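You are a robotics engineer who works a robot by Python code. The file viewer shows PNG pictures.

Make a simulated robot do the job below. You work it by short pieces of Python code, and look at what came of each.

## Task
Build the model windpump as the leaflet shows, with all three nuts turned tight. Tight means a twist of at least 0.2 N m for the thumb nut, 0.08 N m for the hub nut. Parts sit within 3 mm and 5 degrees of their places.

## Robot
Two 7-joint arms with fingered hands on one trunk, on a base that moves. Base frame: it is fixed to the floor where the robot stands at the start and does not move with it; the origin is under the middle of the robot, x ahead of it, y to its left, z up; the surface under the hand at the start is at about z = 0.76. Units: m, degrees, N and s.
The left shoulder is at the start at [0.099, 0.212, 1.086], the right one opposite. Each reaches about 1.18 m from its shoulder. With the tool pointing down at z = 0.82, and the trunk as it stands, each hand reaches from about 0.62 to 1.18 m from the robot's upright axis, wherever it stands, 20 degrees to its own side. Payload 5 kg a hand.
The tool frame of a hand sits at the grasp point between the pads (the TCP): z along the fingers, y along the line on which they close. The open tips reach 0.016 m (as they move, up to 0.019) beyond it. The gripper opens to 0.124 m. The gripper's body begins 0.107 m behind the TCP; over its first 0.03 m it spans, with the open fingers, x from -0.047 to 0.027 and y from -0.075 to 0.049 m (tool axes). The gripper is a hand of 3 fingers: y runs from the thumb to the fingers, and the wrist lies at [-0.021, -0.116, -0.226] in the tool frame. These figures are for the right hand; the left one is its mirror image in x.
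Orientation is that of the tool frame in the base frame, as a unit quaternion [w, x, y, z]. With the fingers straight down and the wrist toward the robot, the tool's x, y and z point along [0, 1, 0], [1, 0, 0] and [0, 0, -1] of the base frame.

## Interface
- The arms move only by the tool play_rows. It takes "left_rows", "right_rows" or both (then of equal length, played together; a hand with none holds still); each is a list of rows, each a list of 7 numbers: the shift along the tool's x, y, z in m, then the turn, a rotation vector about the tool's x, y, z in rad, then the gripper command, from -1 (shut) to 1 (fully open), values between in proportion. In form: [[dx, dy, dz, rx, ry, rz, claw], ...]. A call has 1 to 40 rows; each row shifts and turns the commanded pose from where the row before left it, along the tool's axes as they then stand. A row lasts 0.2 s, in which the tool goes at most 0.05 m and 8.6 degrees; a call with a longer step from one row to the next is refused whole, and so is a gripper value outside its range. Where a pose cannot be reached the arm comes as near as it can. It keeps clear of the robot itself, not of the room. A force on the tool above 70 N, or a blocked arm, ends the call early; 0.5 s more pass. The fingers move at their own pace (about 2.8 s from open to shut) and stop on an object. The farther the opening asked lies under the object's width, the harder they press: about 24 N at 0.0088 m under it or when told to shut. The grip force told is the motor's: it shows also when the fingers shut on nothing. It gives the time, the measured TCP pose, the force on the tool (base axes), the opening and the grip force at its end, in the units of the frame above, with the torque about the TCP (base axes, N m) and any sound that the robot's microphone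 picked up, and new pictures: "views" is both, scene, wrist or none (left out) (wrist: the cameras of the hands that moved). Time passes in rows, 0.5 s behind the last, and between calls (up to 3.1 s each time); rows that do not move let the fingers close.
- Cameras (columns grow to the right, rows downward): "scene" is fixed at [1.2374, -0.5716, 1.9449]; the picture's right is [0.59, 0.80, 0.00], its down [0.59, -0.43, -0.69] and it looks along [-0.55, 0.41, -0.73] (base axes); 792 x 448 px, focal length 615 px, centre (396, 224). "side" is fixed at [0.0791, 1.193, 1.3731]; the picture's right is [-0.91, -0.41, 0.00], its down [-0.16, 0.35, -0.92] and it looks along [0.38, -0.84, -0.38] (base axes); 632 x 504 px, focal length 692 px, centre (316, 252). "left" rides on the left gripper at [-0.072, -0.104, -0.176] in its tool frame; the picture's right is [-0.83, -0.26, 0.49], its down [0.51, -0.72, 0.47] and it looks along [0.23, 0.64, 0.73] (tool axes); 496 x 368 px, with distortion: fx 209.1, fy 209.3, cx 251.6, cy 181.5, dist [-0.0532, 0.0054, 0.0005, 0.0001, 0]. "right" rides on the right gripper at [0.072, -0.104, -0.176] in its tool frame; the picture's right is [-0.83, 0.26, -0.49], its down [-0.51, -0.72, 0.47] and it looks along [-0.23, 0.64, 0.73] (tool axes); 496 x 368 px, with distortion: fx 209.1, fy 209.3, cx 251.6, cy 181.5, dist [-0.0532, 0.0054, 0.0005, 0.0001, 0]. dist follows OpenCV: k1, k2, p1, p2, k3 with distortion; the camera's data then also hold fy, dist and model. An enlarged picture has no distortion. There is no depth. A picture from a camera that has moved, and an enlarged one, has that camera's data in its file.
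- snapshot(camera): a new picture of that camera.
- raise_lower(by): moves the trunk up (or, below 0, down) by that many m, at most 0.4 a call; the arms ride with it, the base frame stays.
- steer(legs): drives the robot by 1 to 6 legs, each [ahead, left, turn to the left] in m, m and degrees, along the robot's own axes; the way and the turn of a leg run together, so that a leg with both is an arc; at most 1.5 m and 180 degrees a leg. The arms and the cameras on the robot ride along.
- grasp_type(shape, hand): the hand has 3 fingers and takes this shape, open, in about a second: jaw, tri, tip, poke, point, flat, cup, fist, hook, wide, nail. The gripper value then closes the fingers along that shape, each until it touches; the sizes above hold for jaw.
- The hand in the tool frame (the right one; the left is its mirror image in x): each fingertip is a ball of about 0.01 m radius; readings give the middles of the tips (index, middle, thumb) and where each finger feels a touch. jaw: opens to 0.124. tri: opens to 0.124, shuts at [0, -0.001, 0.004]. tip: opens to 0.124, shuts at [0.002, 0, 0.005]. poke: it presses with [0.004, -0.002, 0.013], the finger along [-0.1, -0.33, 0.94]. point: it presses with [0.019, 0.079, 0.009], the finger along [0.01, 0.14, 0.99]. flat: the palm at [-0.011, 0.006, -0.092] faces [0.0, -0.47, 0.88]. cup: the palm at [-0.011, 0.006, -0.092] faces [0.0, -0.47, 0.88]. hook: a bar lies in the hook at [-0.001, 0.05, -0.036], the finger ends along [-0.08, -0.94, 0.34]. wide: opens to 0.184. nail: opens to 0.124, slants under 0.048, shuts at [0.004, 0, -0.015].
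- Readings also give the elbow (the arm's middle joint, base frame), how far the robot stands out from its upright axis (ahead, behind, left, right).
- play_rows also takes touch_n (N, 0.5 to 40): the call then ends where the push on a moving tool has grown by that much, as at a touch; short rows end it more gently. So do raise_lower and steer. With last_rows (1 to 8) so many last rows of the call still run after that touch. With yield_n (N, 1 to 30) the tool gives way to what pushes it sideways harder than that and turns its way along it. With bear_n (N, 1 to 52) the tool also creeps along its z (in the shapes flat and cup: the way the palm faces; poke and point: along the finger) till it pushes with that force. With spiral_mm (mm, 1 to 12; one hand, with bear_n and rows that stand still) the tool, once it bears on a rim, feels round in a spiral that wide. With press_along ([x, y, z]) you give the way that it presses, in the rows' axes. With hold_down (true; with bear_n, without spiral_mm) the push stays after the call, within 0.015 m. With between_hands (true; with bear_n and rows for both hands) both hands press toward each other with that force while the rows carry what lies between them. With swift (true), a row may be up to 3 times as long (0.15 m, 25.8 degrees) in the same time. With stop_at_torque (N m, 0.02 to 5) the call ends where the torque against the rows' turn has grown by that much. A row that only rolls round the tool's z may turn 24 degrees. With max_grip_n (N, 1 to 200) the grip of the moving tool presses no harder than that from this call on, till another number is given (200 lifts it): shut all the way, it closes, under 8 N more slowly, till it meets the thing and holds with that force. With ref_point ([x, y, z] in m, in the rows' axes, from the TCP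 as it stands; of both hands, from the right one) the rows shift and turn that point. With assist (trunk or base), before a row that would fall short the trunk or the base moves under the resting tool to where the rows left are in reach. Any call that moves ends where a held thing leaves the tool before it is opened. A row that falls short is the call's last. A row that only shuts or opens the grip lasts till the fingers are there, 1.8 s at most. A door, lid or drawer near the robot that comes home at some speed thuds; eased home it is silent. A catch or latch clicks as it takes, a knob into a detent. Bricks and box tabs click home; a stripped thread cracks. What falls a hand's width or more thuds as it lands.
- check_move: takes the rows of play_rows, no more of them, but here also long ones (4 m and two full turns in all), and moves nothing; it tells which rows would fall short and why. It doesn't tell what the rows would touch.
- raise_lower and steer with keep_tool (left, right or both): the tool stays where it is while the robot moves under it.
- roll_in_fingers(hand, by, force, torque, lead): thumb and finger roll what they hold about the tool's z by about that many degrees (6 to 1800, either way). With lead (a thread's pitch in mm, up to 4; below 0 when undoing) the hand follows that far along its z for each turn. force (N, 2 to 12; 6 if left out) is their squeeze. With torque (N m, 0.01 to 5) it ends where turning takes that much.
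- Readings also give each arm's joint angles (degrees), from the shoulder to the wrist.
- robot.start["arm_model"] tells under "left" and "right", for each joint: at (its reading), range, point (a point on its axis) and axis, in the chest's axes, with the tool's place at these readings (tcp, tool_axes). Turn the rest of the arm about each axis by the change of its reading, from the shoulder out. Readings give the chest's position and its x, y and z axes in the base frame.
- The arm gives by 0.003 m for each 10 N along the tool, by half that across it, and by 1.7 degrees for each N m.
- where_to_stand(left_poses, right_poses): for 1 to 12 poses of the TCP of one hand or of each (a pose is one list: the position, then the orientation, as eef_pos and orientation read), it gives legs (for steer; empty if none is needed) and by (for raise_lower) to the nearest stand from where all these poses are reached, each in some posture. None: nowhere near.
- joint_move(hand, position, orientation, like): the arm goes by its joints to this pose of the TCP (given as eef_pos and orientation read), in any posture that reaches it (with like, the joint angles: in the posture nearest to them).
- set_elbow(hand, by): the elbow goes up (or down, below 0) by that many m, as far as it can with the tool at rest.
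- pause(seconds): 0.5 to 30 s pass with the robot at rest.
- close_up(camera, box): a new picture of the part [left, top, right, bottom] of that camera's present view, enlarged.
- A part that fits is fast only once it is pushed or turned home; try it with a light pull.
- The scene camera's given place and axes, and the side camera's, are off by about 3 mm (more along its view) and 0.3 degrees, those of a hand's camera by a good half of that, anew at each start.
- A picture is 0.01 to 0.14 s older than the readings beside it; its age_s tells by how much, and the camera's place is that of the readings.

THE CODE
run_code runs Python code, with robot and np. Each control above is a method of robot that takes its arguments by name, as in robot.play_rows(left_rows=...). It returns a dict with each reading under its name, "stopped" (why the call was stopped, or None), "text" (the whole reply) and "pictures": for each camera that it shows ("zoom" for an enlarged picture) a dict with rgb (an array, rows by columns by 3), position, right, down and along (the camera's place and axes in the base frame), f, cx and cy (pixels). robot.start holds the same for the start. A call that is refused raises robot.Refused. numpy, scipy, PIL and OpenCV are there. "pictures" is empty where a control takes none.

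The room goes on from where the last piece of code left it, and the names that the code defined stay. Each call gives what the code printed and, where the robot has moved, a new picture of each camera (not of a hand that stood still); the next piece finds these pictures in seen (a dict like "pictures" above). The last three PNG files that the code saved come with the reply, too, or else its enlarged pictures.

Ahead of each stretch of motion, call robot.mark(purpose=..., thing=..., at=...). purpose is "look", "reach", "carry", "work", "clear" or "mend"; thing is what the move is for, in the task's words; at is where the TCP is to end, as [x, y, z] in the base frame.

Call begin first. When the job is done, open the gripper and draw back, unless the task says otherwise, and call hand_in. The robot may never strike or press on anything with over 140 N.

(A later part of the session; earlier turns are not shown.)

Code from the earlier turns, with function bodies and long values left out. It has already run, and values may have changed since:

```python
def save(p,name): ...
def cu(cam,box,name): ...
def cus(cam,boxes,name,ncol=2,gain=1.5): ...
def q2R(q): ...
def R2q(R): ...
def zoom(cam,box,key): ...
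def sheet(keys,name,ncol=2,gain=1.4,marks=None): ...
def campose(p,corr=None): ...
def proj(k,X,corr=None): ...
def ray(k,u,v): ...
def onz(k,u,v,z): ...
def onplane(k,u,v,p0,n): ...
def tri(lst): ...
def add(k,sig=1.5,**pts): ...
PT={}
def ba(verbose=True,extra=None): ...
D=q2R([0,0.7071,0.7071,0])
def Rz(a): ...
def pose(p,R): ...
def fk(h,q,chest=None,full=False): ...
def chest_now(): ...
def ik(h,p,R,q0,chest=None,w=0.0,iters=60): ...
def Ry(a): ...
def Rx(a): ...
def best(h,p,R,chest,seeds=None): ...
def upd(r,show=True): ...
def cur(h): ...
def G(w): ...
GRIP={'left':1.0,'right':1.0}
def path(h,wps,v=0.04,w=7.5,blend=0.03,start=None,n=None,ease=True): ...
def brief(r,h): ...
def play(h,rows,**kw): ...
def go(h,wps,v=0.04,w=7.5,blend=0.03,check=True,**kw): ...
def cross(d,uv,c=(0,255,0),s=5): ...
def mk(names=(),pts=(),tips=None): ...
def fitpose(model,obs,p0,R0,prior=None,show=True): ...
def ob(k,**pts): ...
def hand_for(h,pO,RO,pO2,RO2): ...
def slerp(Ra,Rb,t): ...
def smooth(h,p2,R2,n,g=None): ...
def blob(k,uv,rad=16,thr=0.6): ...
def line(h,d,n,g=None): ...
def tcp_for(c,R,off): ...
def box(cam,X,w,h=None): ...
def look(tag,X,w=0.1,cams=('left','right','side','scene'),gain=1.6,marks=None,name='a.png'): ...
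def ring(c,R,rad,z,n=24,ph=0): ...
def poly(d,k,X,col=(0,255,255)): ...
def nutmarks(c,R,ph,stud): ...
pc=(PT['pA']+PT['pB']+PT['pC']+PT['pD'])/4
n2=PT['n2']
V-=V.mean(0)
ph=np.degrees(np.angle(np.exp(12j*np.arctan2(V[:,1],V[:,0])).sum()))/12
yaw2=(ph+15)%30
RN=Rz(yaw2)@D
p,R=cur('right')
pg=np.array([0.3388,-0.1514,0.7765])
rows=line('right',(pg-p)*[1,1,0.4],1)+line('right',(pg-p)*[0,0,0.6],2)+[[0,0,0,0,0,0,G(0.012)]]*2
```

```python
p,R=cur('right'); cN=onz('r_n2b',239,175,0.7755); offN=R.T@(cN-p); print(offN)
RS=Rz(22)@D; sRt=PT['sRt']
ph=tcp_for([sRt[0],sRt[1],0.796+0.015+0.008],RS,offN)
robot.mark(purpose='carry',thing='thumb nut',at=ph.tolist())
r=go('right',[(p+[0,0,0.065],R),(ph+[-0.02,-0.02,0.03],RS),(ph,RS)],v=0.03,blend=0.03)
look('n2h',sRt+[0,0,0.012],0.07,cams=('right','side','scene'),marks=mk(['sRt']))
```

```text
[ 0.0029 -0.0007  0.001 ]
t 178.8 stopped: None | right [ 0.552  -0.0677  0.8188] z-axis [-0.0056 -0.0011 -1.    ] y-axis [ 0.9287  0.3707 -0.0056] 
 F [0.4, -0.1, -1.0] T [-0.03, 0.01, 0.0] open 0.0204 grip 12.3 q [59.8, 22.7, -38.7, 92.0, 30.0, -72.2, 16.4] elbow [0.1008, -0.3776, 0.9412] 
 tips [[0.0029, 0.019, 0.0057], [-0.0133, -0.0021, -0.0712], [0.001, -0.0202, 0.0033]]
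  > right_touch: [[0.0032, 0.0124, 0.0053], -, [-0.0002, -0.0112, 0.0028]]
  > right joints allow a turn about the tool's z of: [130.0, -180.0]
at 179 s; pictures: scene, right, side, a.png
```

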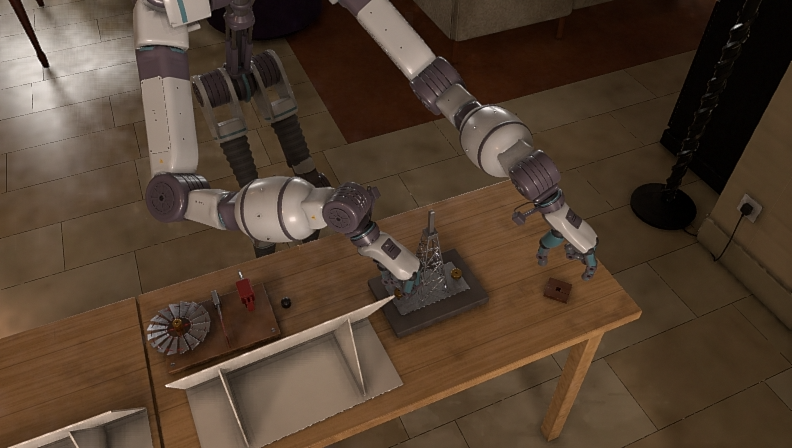

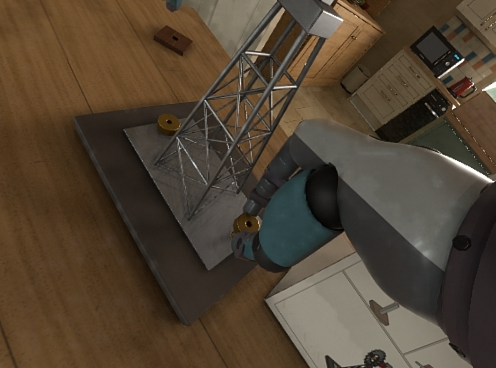

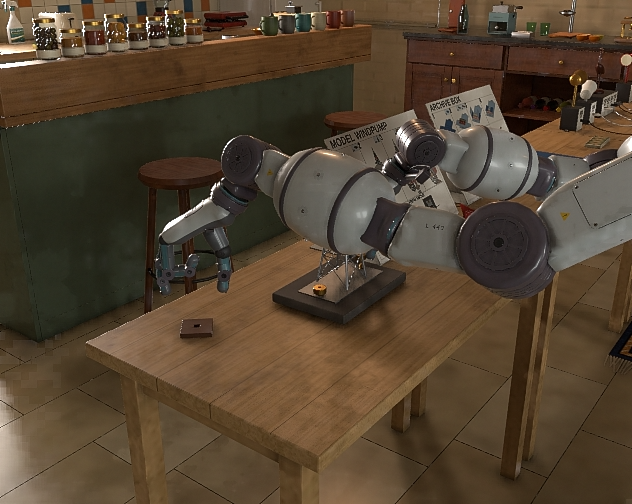

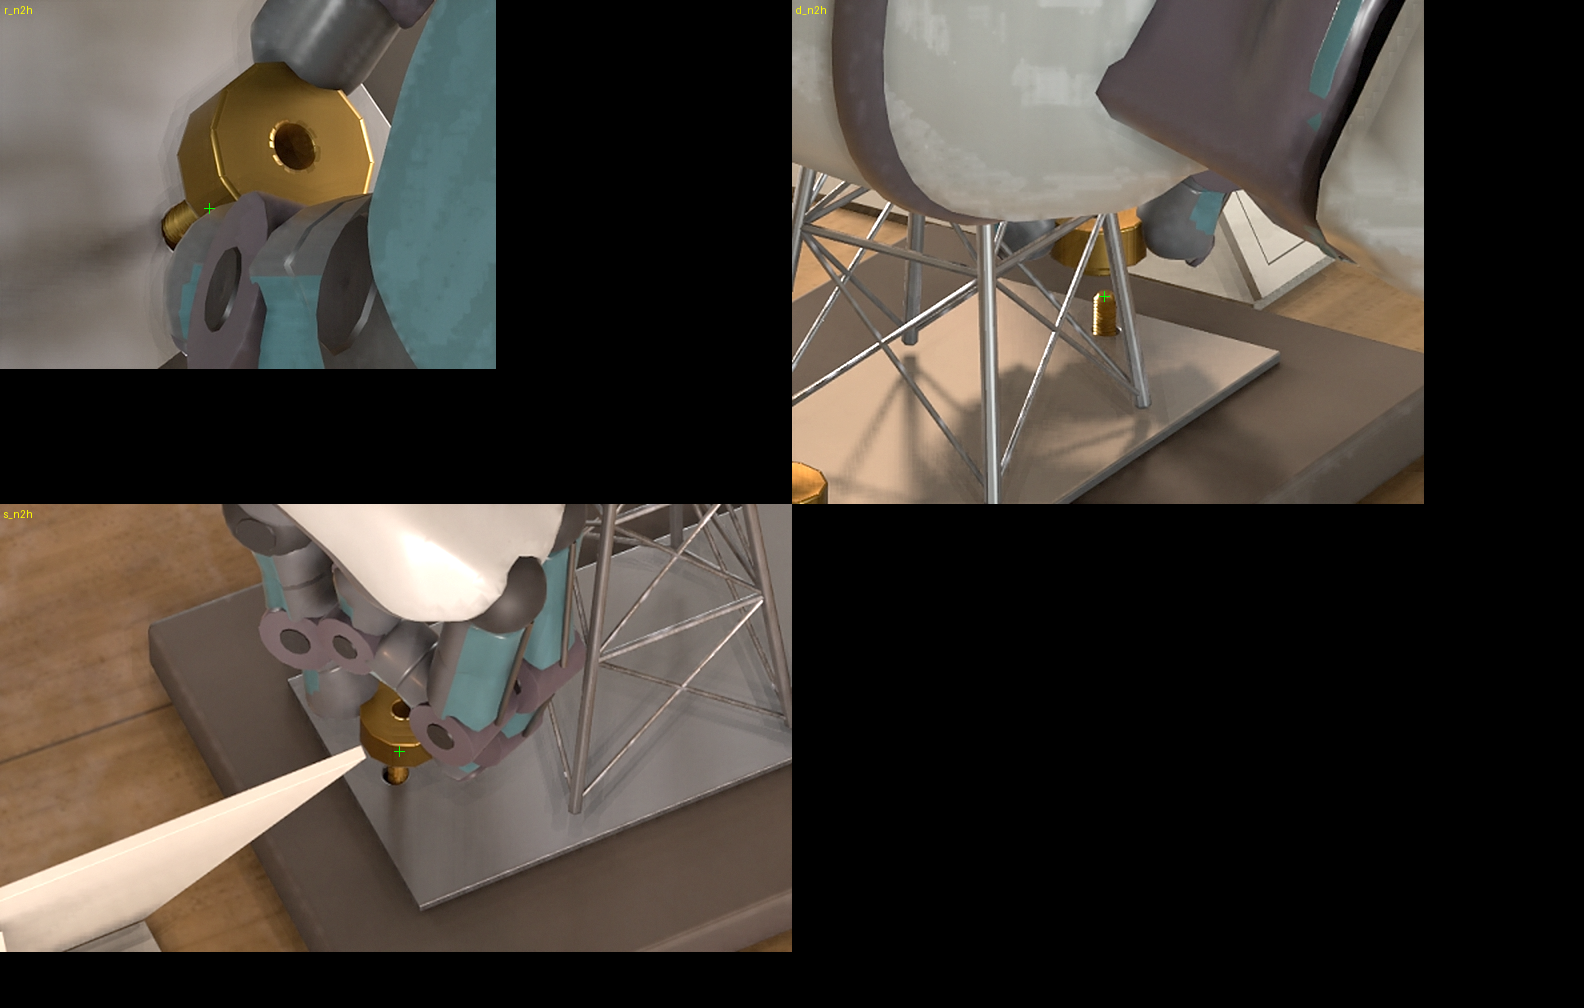

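```python
c=tri([('r_n2h',294.5,146),('s_n2h',402,205)]); print(c,c-sRt,[proj(k,c) for k in ['r_n2h','s_n2h']],proj('d_n2h',c-[0,0,0.0113]),proj('d_n2h',c-[0,0,0.015]))
c=tri([('r_n2h',294.5,146),('s_n2h',402,205),('d_n2h',306,207)]); print(c,c-sRt,[proj(k,c) for k in ['r_n2h','s_n2h','d_n2h']])
sheet(['r_n2h','d_n2h','s_n2h'],'a.png',gain=1.6,marks=nutmarks(c,np.eye(3),7,sRt))
```

```text
[ 0.5514 -0.0646  0.8187] [ 0.0026 -0.0003  0.0234] [array([295.7785, 150.1412]), array([404.0138, 204.4865])] [304.9649 251.8623] [304.6399 264.8453]
[ 0.5515 -0.0648  0.8195] [ 0.0026 -0.0005  0.0242] [array([299.5691, 149.1096]), array([403.6286, 203.301 ]), array([306.0599, 209.0695])]
at 179 s; pictures: a.png
```

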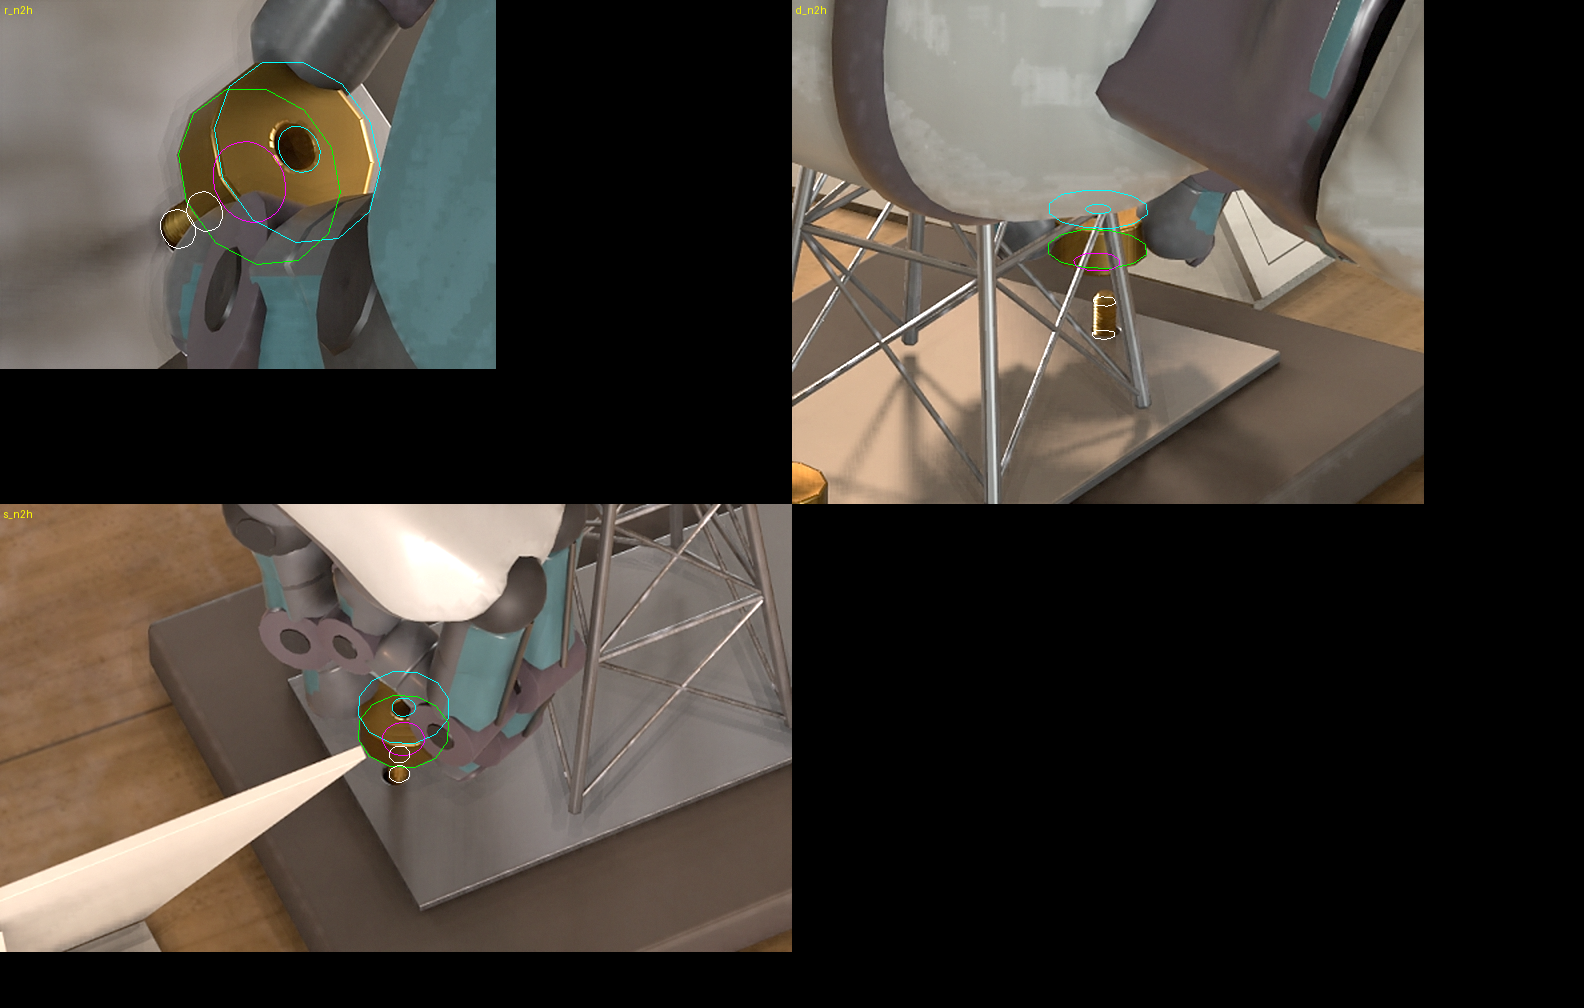

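```python
p0,_=cur('right')
rows=line('right',[-0.0021,0.0004,-0.005],2)+line('right',[0,0,-0.0055],4)
r=play('right',rows,touch_n=5)
r=play('right',[[0,0,0,0,0,0,GRIP['right']]]*6,bear_n=3)
p,R=cur('right'); c2=c+p-p0; print(c2)
look('n2i',sRt+[0,0,0.008],0.07,cams=('right','side','scene'),marks=mk(['sRt'],pts=[c2]))
```

```text
t 180.3 stopped: None | right [ 0.5501 -0.0671  0.8101] z-axis [-0.0056 -0.0011 -1.    ] y-axis [ 0.9287  0.3707 -0.0056] 
 F [-0.3, 0.3, -0.5] T [0.03, 0.0, -0.01] open 0.0203 grip 12.1 q [58.9, 22.7, -38.8, 91.8, 29.5, -71.2, 16.4] elbow [0.0922, -0.378, 0.9371] 
 tips [[0.0029, 0.019, 0.0057], [-0.0133, -0.0021, -0.0712], [0.001, -0.0202, 0.0033]]
  > right_touch: [[0.0031, 0.0123, 0.0053], -, [-0.0008, -0.0119, 0.003]]
  > right joints allow a turn about the tool's z of: [130.0, -180.0]
t 181.7 stopped: None | right [ 0.5492 -0.0664  0.8054] z-axis [-0.0044  0.0006 -1.    ] y-axis [ 0.9298  0.3682 -0.0039] 
 F [-0.4, 0.5, 3.4] T [0.02, 0.0, -0.01] open 0.0219 grip 12.0 q [58.6, 22.7, -38.8, 91.5, 29.3, -70.6, 16.4] elbow [0.091, -0.3768, 0.9369] 
 tips [[0.0029, 0.019, 0.0057], [-0.0133, -0.0021, -0.0712], [0.001, -0.0202, 0.0033]]
  > right_touch: [[0.0026, 0.0117, 0.0047], -, [-0.0006, -0.0122, 0.0031]]
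  > right joints allow a turn about the tool's z of: [130.0, -180.0]
[ 0.5487 -0.0635  0.8061]
at 182 s; pictures: scene, right, side, a.png
```

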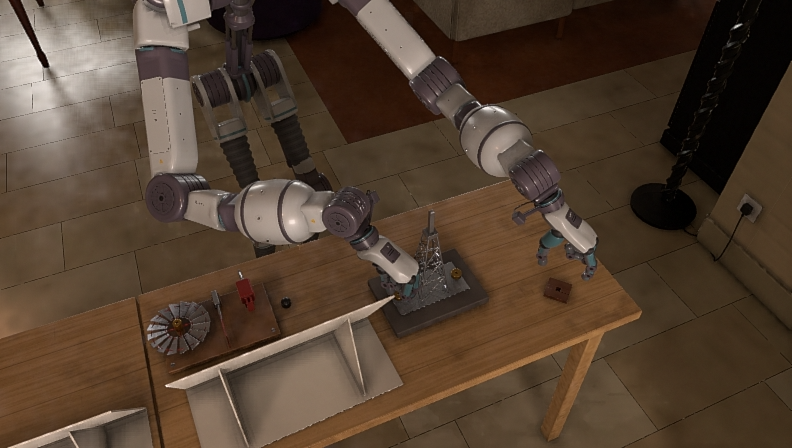

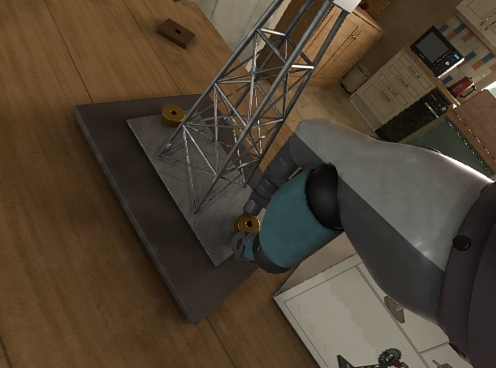

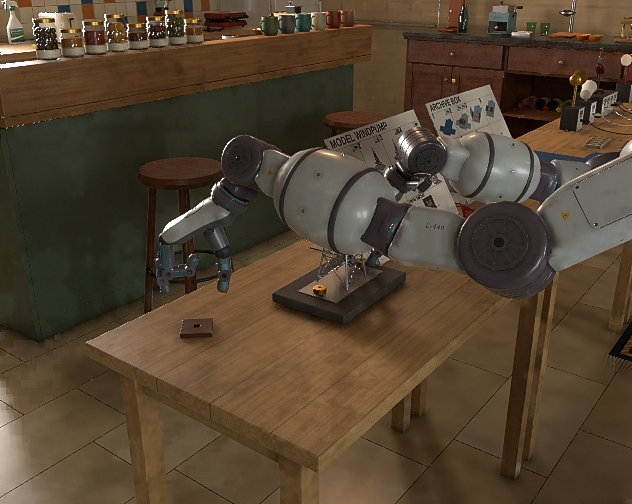

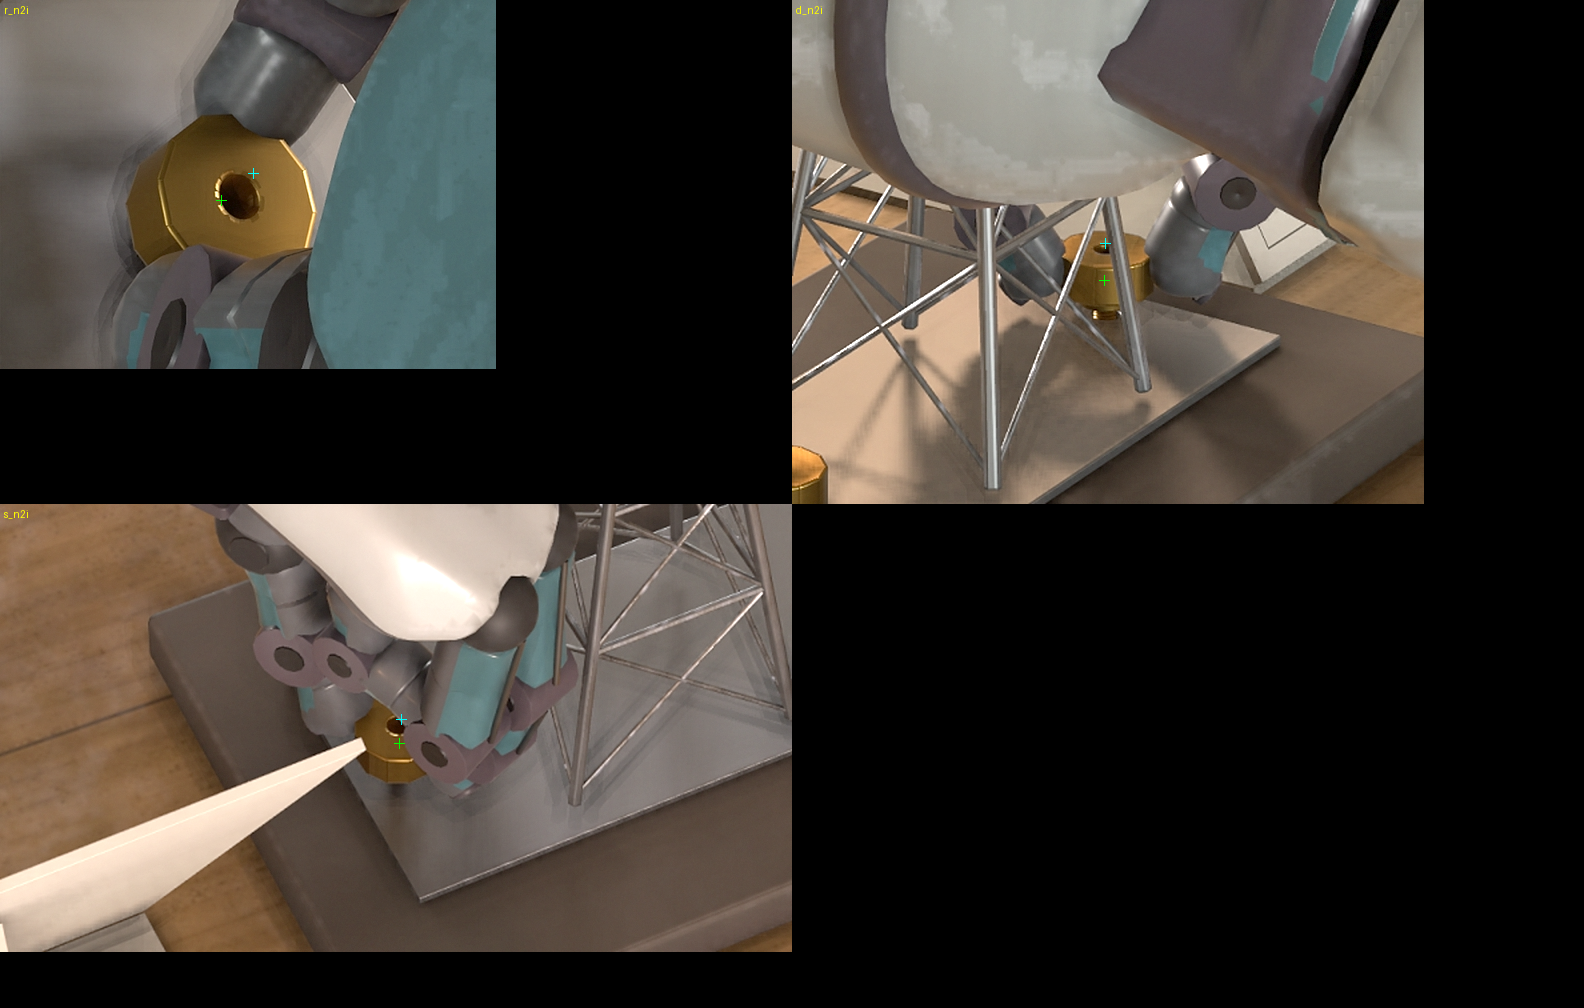

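```python
print(tri([('r_n2i',239,195),('s_n2i',397,222),('d_n2i',313,248)]))
robot.mark(purpose='work',thing='thumb nut',at=[0.549,-0.066,0.803])
r=upd(robot.roll_in_fingers(hand='right',by=900,lead=0.8,torque=0.3),False); brief(r,'right')
look('n2j',sRt+[0,0,0.008],0.07,cams=('right','side','scene'),marks=mk(['sRt']))
```

```text
[ 0.5481 -0.0647  0.8034]
t 229.4 stopped: None | right [ 0.5489 -0.0671  0.801 ] z-axis [-0.0033  0.0022 -1.    ] y-axis [ 0.9287  0.3708 -0.0022] 
 F [0.8, -0.3, 0.6] T [0.01, -0.01, 0.02] open 0.0245 grip 0.1 q [58.5, 22.6, -38.8, 91.3, 29.3, -70.2, 16.2] elbow [0.0955, -0.3774, 0.9355] 
 tips [[0.008, 0.0223, 0.0053], [-0.0129, -0.003, -0.0629], [-0.0062, -0.0232, 0.0022]]
  > right_touch: [[0.0131, 0.0233, 0.0166], -, -]
  > fingers rolled: 899.0
  > strokes: 24
at 229 s; pictures: scene, right, side, a.png
```

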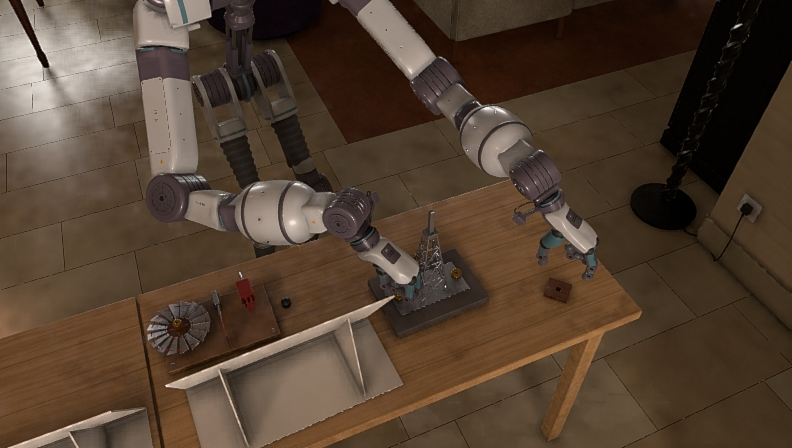

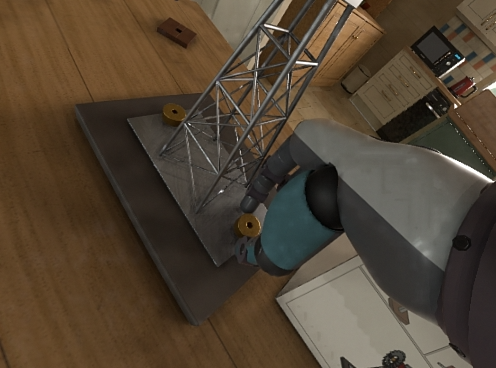

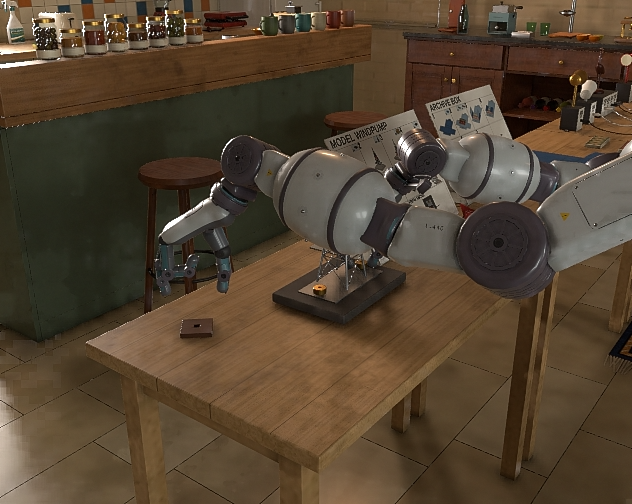

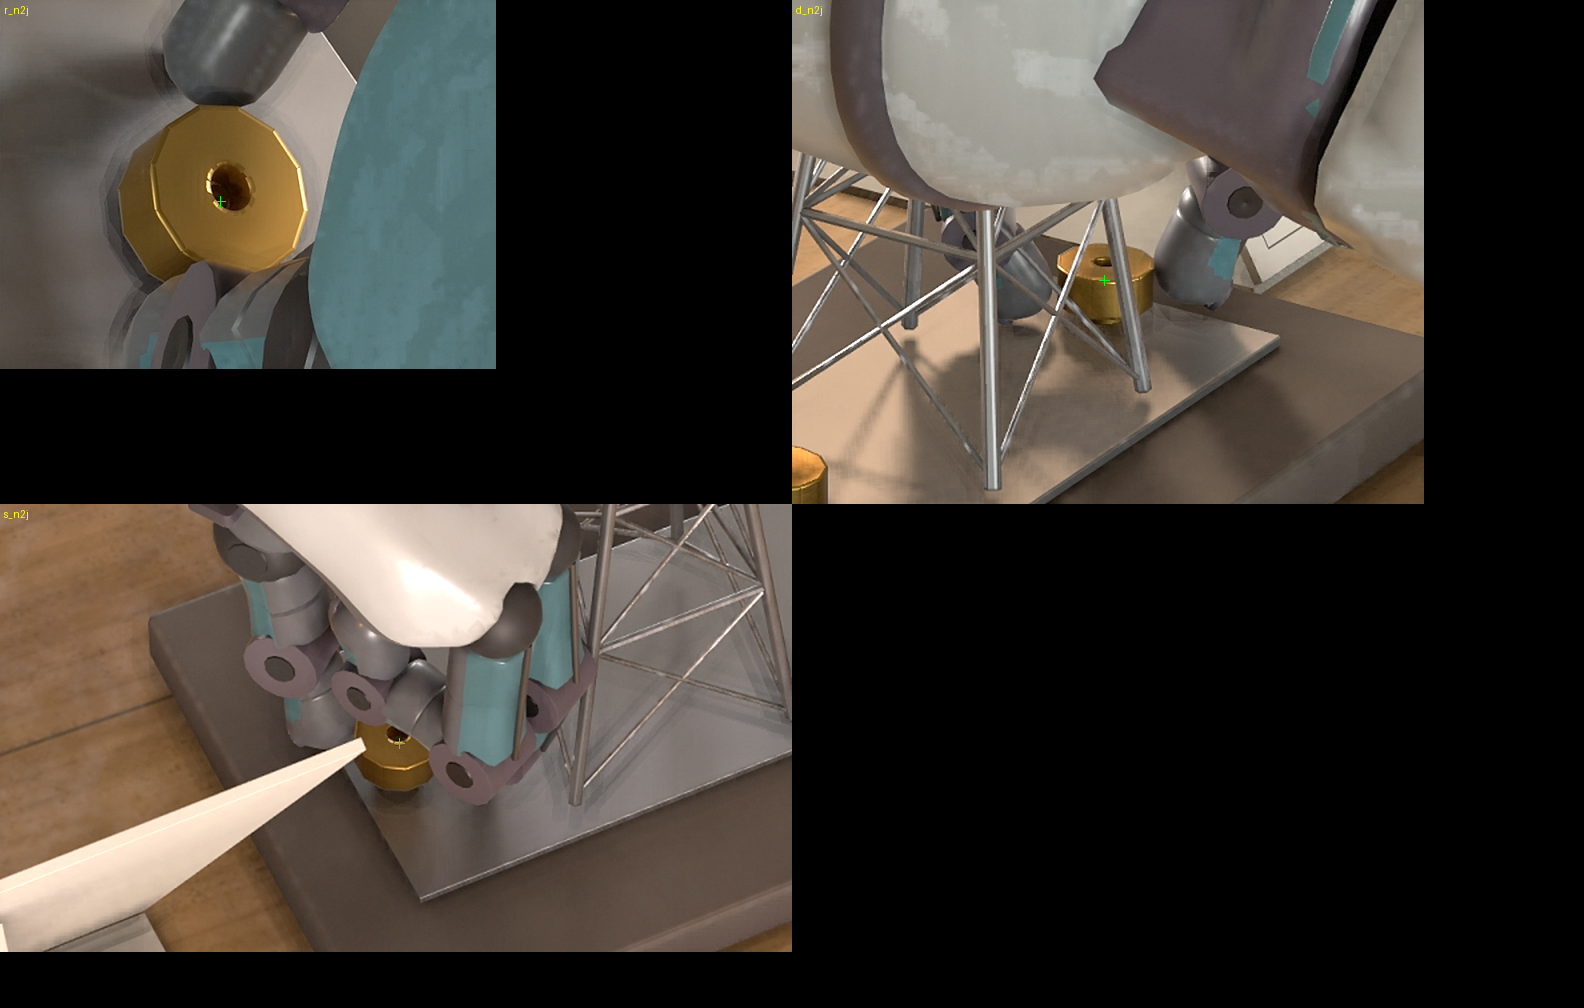

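```python
c6=tri([('r_n2j',232,187),('s_n2j',398,229),('d_n2j',313,261)]); print(c6)
r=upd(robot.roll_in_fingers(hand='right',by=240,torque=0.07),False); brief(r,'right')
look('n2k',sRt+[0,0,0.008],0.07,cams=('right','side'),marks=mk(['sRt']))
```

```text
[ 0.5487 -0.0641  0.8006]
t 240.2 stopped: the twist at the wrist rose to the torque asked for | right [ 0.5495 -0.0658  0.8021] z-axis [-0.0033  0.0022 -1.    ] y-axis [ 0.9287  0.3708 -0.0022] 
 F [0.2, -0.1, 0.5] T [0.03, -0.02, 0.0] open 0.0302 grip 0.1 q [58.5, 22.6, -38.8, 91.3, 29.3, -70.3, 16.2] elbow [0.0955, -0.3774, 0.9355] 
 tips [[0.0014, 0.0236, 0.0049], [-0.0124, -0.0035, -0.062], [0.0007, -0.0257, 0.0028]]
  > right_touch: [[0.0055, 0.0264, 0.0167], -, -]
  > fingers rolled: 165.0
  > strokes: 4
  > stopped: the twist at the wrist rose to the torque asked for
at 240 s; pictures: scene, right, side, a.png
```

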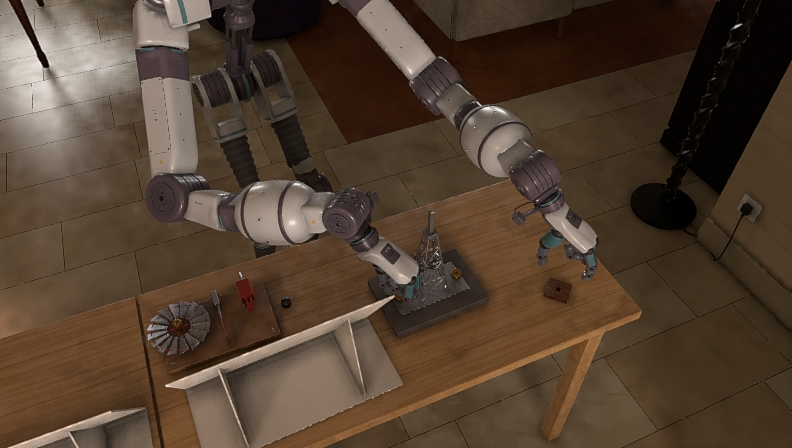

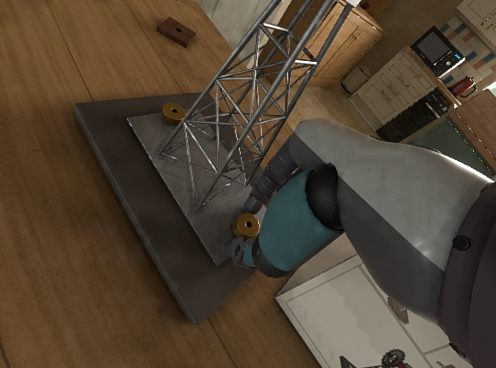

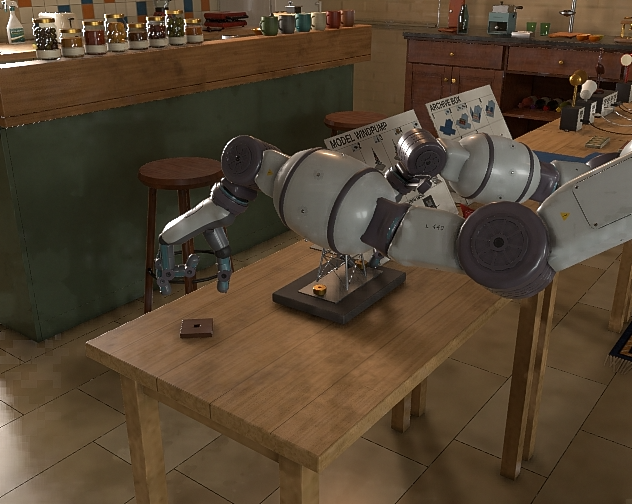

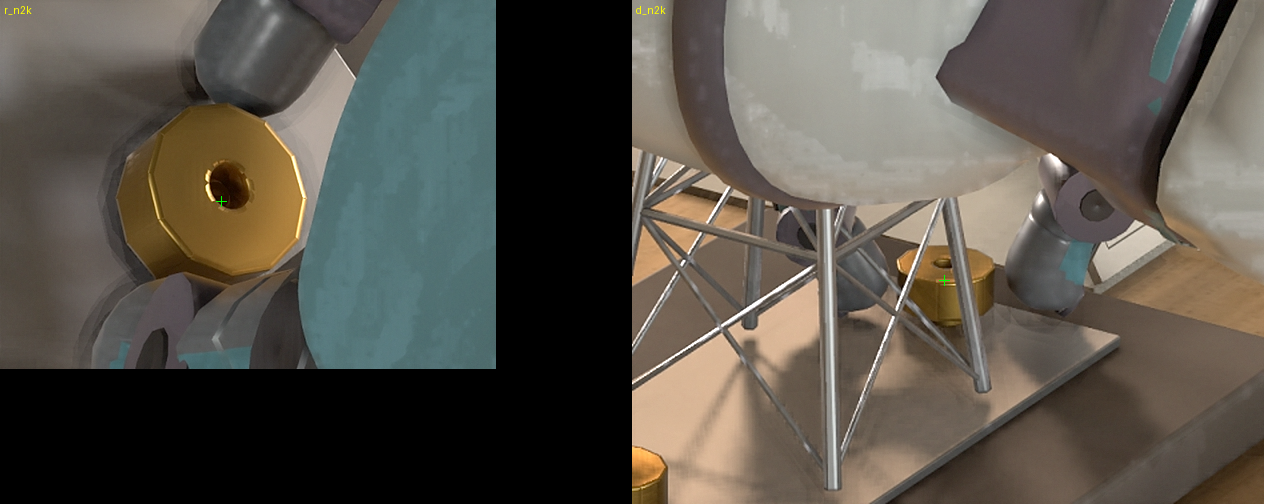

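```python
c6=np.array([0.5487,-0.0641,0.800])
r=play('right',[[0,0,-0.0005,0,0,0,-1],[0,0,0,0,0,0,-1]],max_grip_n=200)
zoom('right',box('right',c6,0.06),'r_a')
p,R=cur('right'); ref=R.T@(c6-p); print(ref)
r=play('right',[[0,0,0,0,0,np.radians(2),-1]]*18+[[0,0,0,0,0,0,-1]]*3,stop_at_torque=0.32,ref_point=[float(ref[0]),float(ref[1]),0])
zoom('right',box('right',c6,0.06),'r_b')
sheet(['r_a','r_b'],'a.png',gain=1.6)
```

```text
t 241.7 stopped: None | right [ 0.5496 -0.0655  0.8019] z-axis [-0.0017  0.0011 -1.    ] y-axis [ 0.9287  0.3708 -0.0011] 
 F [-0.4, 0.9, -0.1] T [0.01, -0.05, -0.04] open 0.0214 grip 23.9 q [58.5, 22.6, -38.8, 91.4, 29.2, -70.3, 16.3] elbow [0.0918, -0.375, 0.9346] 
 tips [[0.0025, 0.0192, 0.0049], [-0.0119, -0.0046, -0.0667], [0.001, -0.0203, 0.0029]]
  > right_touch: [[0.0017, 0.0133, 0.0047], -, [-0.0015, -0.0136, 0.003]]
  > right joints allow a turn about the tool's z of: [130.0, -180.0]
[ 0.0016 -0.0003  0.0019]
t 247.6 stopped: None | right [ 0.549  -0.068   0.8014] z-axis [ 0.0028 -0.0003 -1.    ] y-axis [ 0.9711 -0.2387  0.0028] 
 F [1.9, -1.6, 0.4] T [0.0, -0.02, 0.21] open 0.019 grip 23.6 q [55.4, 14.3, -36.2, 92.5, 2.5, -85.8, 48.1] elbow [0.0863, -0.3094, 0.9031] 
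 tips [[0.003, 0.018, 0.0053], [-0.0121, -0.0016, -0.0711], [0.0023, -0.0203, 0.0038]]
  > right_touch: [[0.003, 0.0115, 0.0053], -, [0.0024, -0.0127, 0.0026]]
  > right joints allow a turn about the tool's z of: [90.0, -220.0]
at 248 s; pictures: scene, right, side, a.png
```

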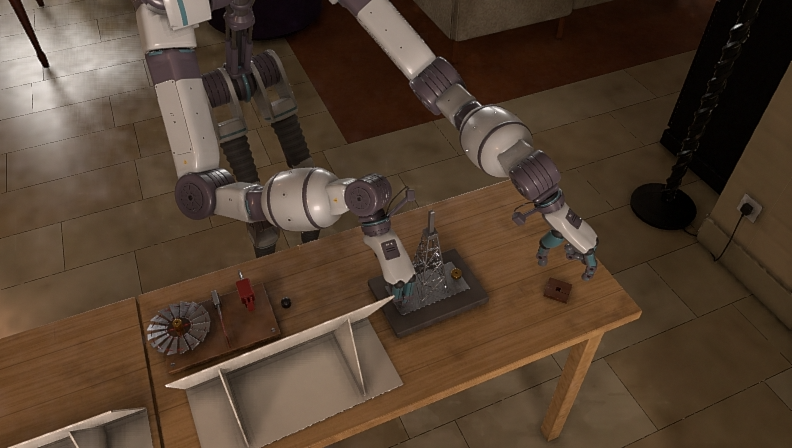

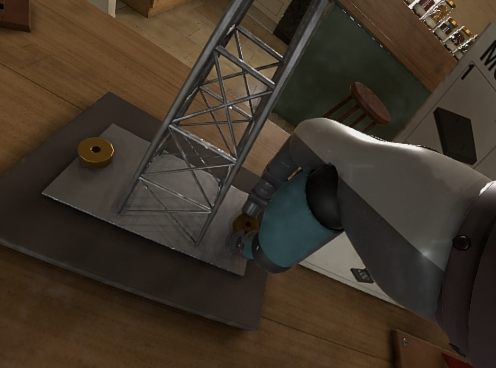

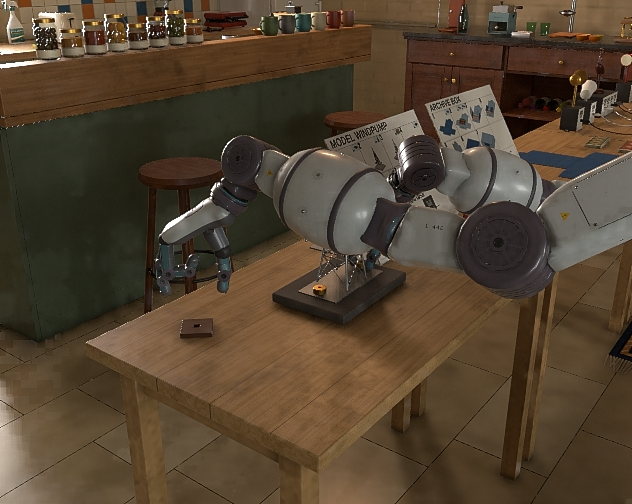

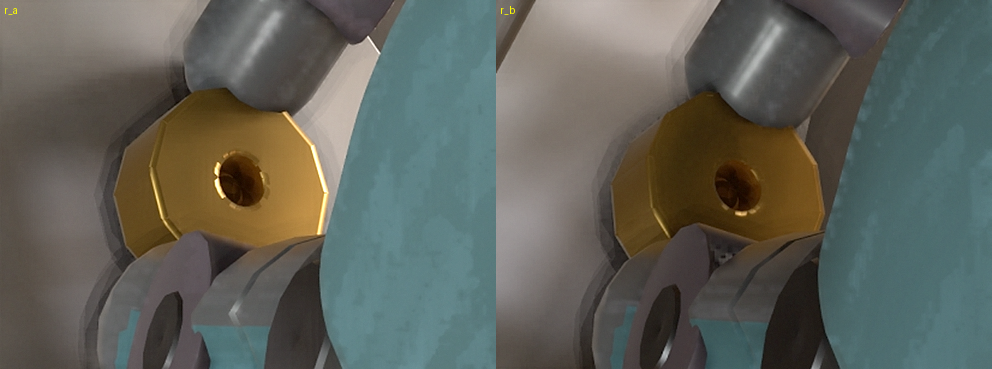

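```python
p,R=cur('right'); ref=R.T@(c6-p)
r=play('right',[[0,0,0,0,0,np.radians(2),-1]]*6+[[0,0,0,0,0,0,-1]]*3,stop_at_torque=0.18,ref_point=[float(ref[0]),float(ref[1]),0])
zoom('right',box('right',c6,0.06),'r_c')
sheet(['r_b','r_c'],'a.png',gain=1.6)
```

```text
t 249.5 stopped: None | right [ 0.5475 -0.0673  0.8017] z-axis [ 0.0034  0.0021 -1.    ] y-axis [ 0.9008 -0.4342  0.0021] 
 F [3.0, -1.7, 0.4] T [0.01, -0.05, 0.27] open 0.019 grip 23.7 q [56.6, 12.6, -37.8, 91.0, -2.4, -91.9, 59.0] elbow [0.0913, -0.2938, 0.9062] 
 tips [[0.003, 0.018, 0.0053], [-0.0121, -0.0016, -0.0711], [0.0023, -0.0203, 0.0038]]
  > right_touch: [[0.0017, 0.0118, 0.0055], -, [0.0026, -0.0118, 0.0029]]
  > right joints allow a turn about the tool's z of: [80.0, -230.0]
at 250 s; pictures: scene, right, side, a.png
```

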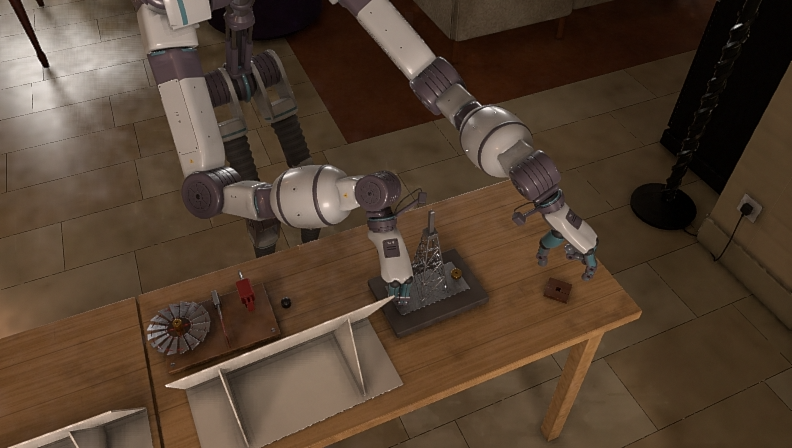

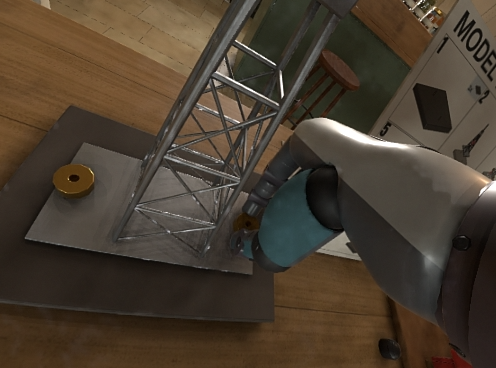

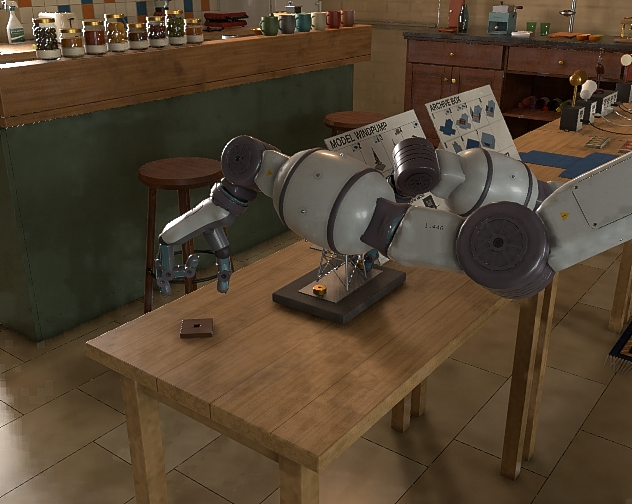

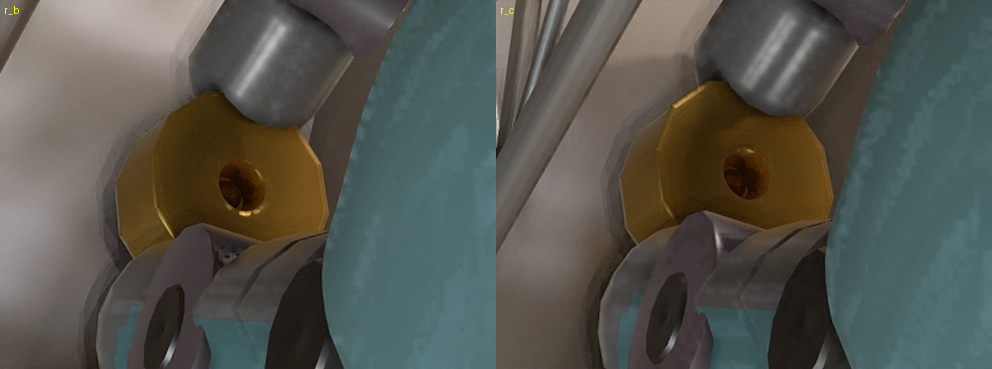

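```python
p,R=cur('right'); ref=R.T@(c6-p)
r=play('right',[[0,0,0,0,0,np.radians(2),-1]]*3+[[0,0,0,0,0,0,-1]]*3,stop_at_torque=0.12,ref_point=[float(ref[0]),float(ref[1]),0])
# head geometry from the earlier pictures
for k,uvs in {'r_tray3':[(168,72),(204,88),(145,176),(108,158)],'s_tray2':[(335,130),(421,104)]}.items():
    print(k,[np.round(onz(k,*uv,0.8435),4) for uv in uvs])
```

```text
t 250.8 stopped: None | right [ 0.5476 -0.0669  0.8019] z-axis [ 0.0035  0.002  -1.    ] y-axis [ 0.8518 -0.5238  0.002 ] 
 F [3.8, -0.9, -1.1] T [-0.01, -0.07, 0.29] open 0.0189 grip 24.1 q [56.7, 10.8, -37.4, 89.7, -5.5, -94.8, 63.1] elbow [0.0974, -0.2795, 0.9034] 
 tips [[0.0022, 0.0199, 0.0051], [-0.0121, -0.0016, -0.0711], [0.0015, -0.0188, 0.0034]]
  > right_touch: [[0.0008, 0.0133, 0.0053], -, [0.0016, -0.0125, 0.0029]]
  > right joints allow a turn about the tool's z of: [70.0, -230.0]
r_tray3 [array([ 0.3786, -0.3423,  0.8435]), array([ 0.3782, -0.3683,  0.8435]), array([ 0.3256, -0.3517,  0.8435]), array([ 0.3272, -0.3268,  0.8435])]
s_tray2 [array([ 0.3278, -0.3603,  0.8435]), array([ 0.3349, -0.3313,  0.8435])]
at 251 s; pictures: scene, right, side
```

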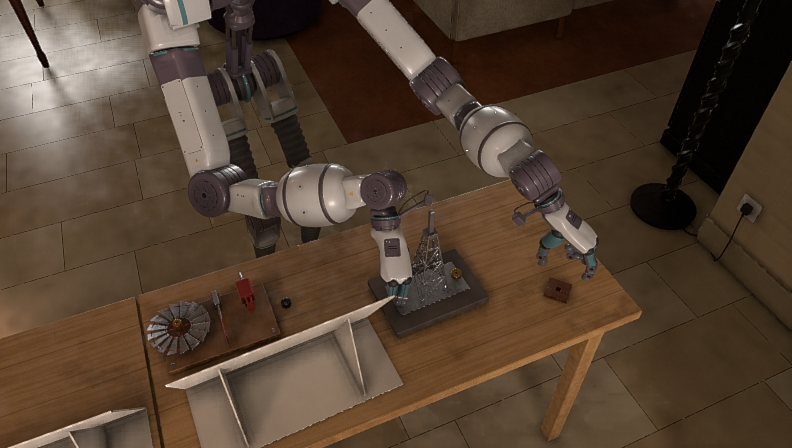

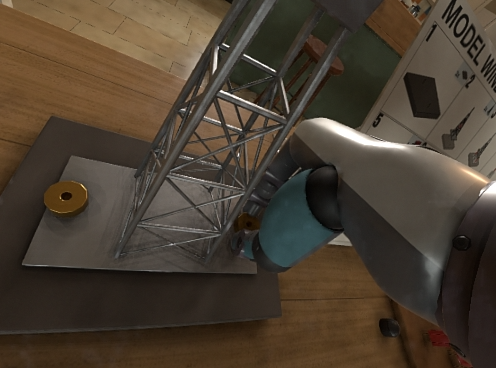

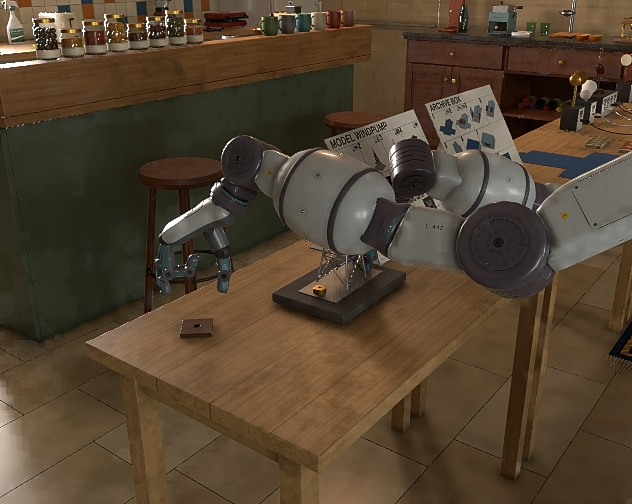

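```python
p,R=cur('right'); RH=Rz(76.5)@D
hover=np.array([0.354,-0.352,0.93])
robot.mark(purpose='clear',thing='thumb nut',at=hover.tolist())
GRIP['right']=G(0.034)
rows=[[0,0,0,0,0,0,G(0.034)]]+path('right',[(p+[0,-0.002,0.035],R),([0.47,-0.14,0.90],slerp(R,RH,0.3)),(hover,RH,G(0.07))],v=0.035,w=8,blend=0.025)
print(len(rows),robot.check_move(right_rows=rows+[[0,0,0.1,0,0,0,0]])['text'])
r=play('right',rows)
hc=np.array([0.354,-0.352,0.83])
zoom('right',box('right',hc,0.14),'r_hd'); zoom('right',box('right',[0.35,-0.41,0.81],0.17),'r_tl'); zoom('scene',box('scene',c6,0.12),'s_nut2'); zoom('left',box('left',pc,0.1),'l_pl')
sheet(['r_hd','r_tl','s_nut2','l_pl'],'a.png',gain=1.8,marks=mk(['pA','pB','pC','pD','axtip']))
```

```text
18 every row is in reach
right fingertips at the last pose, as now bent (base frame): [[0.354, -0.331, 0.826], [0.363, -0.355, 0.902], [0.346, -0.368, 0.828]]
t 255.7 stopped: None | right [ 0.352  -0.3516  0.9303] z-axis [-0.004   0.0005 -1.    ] y-axis [ 0.2462  0.9692 -0.0005] 
 F [0.6, 0.0, -0.5] T [-0.01, 0.01, -0.01] open 0.0696 grip 0.0 q [44.9, 57.7, -16.3, 106.6, 91.9, -82.3, -50.1] elbow [-0.0591, -0.6136, 1.0519] 
 tips [[0.0003, 0.0439, 0.0045], [-0.0124, -0.004, -0.0571], [-0.0006, -0.0459, 0.0037]]
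  > right joints allow a turn about the tool's z of: [130.0, -140.0]
at 256 s; pictures: scene, right, side, a.png
```

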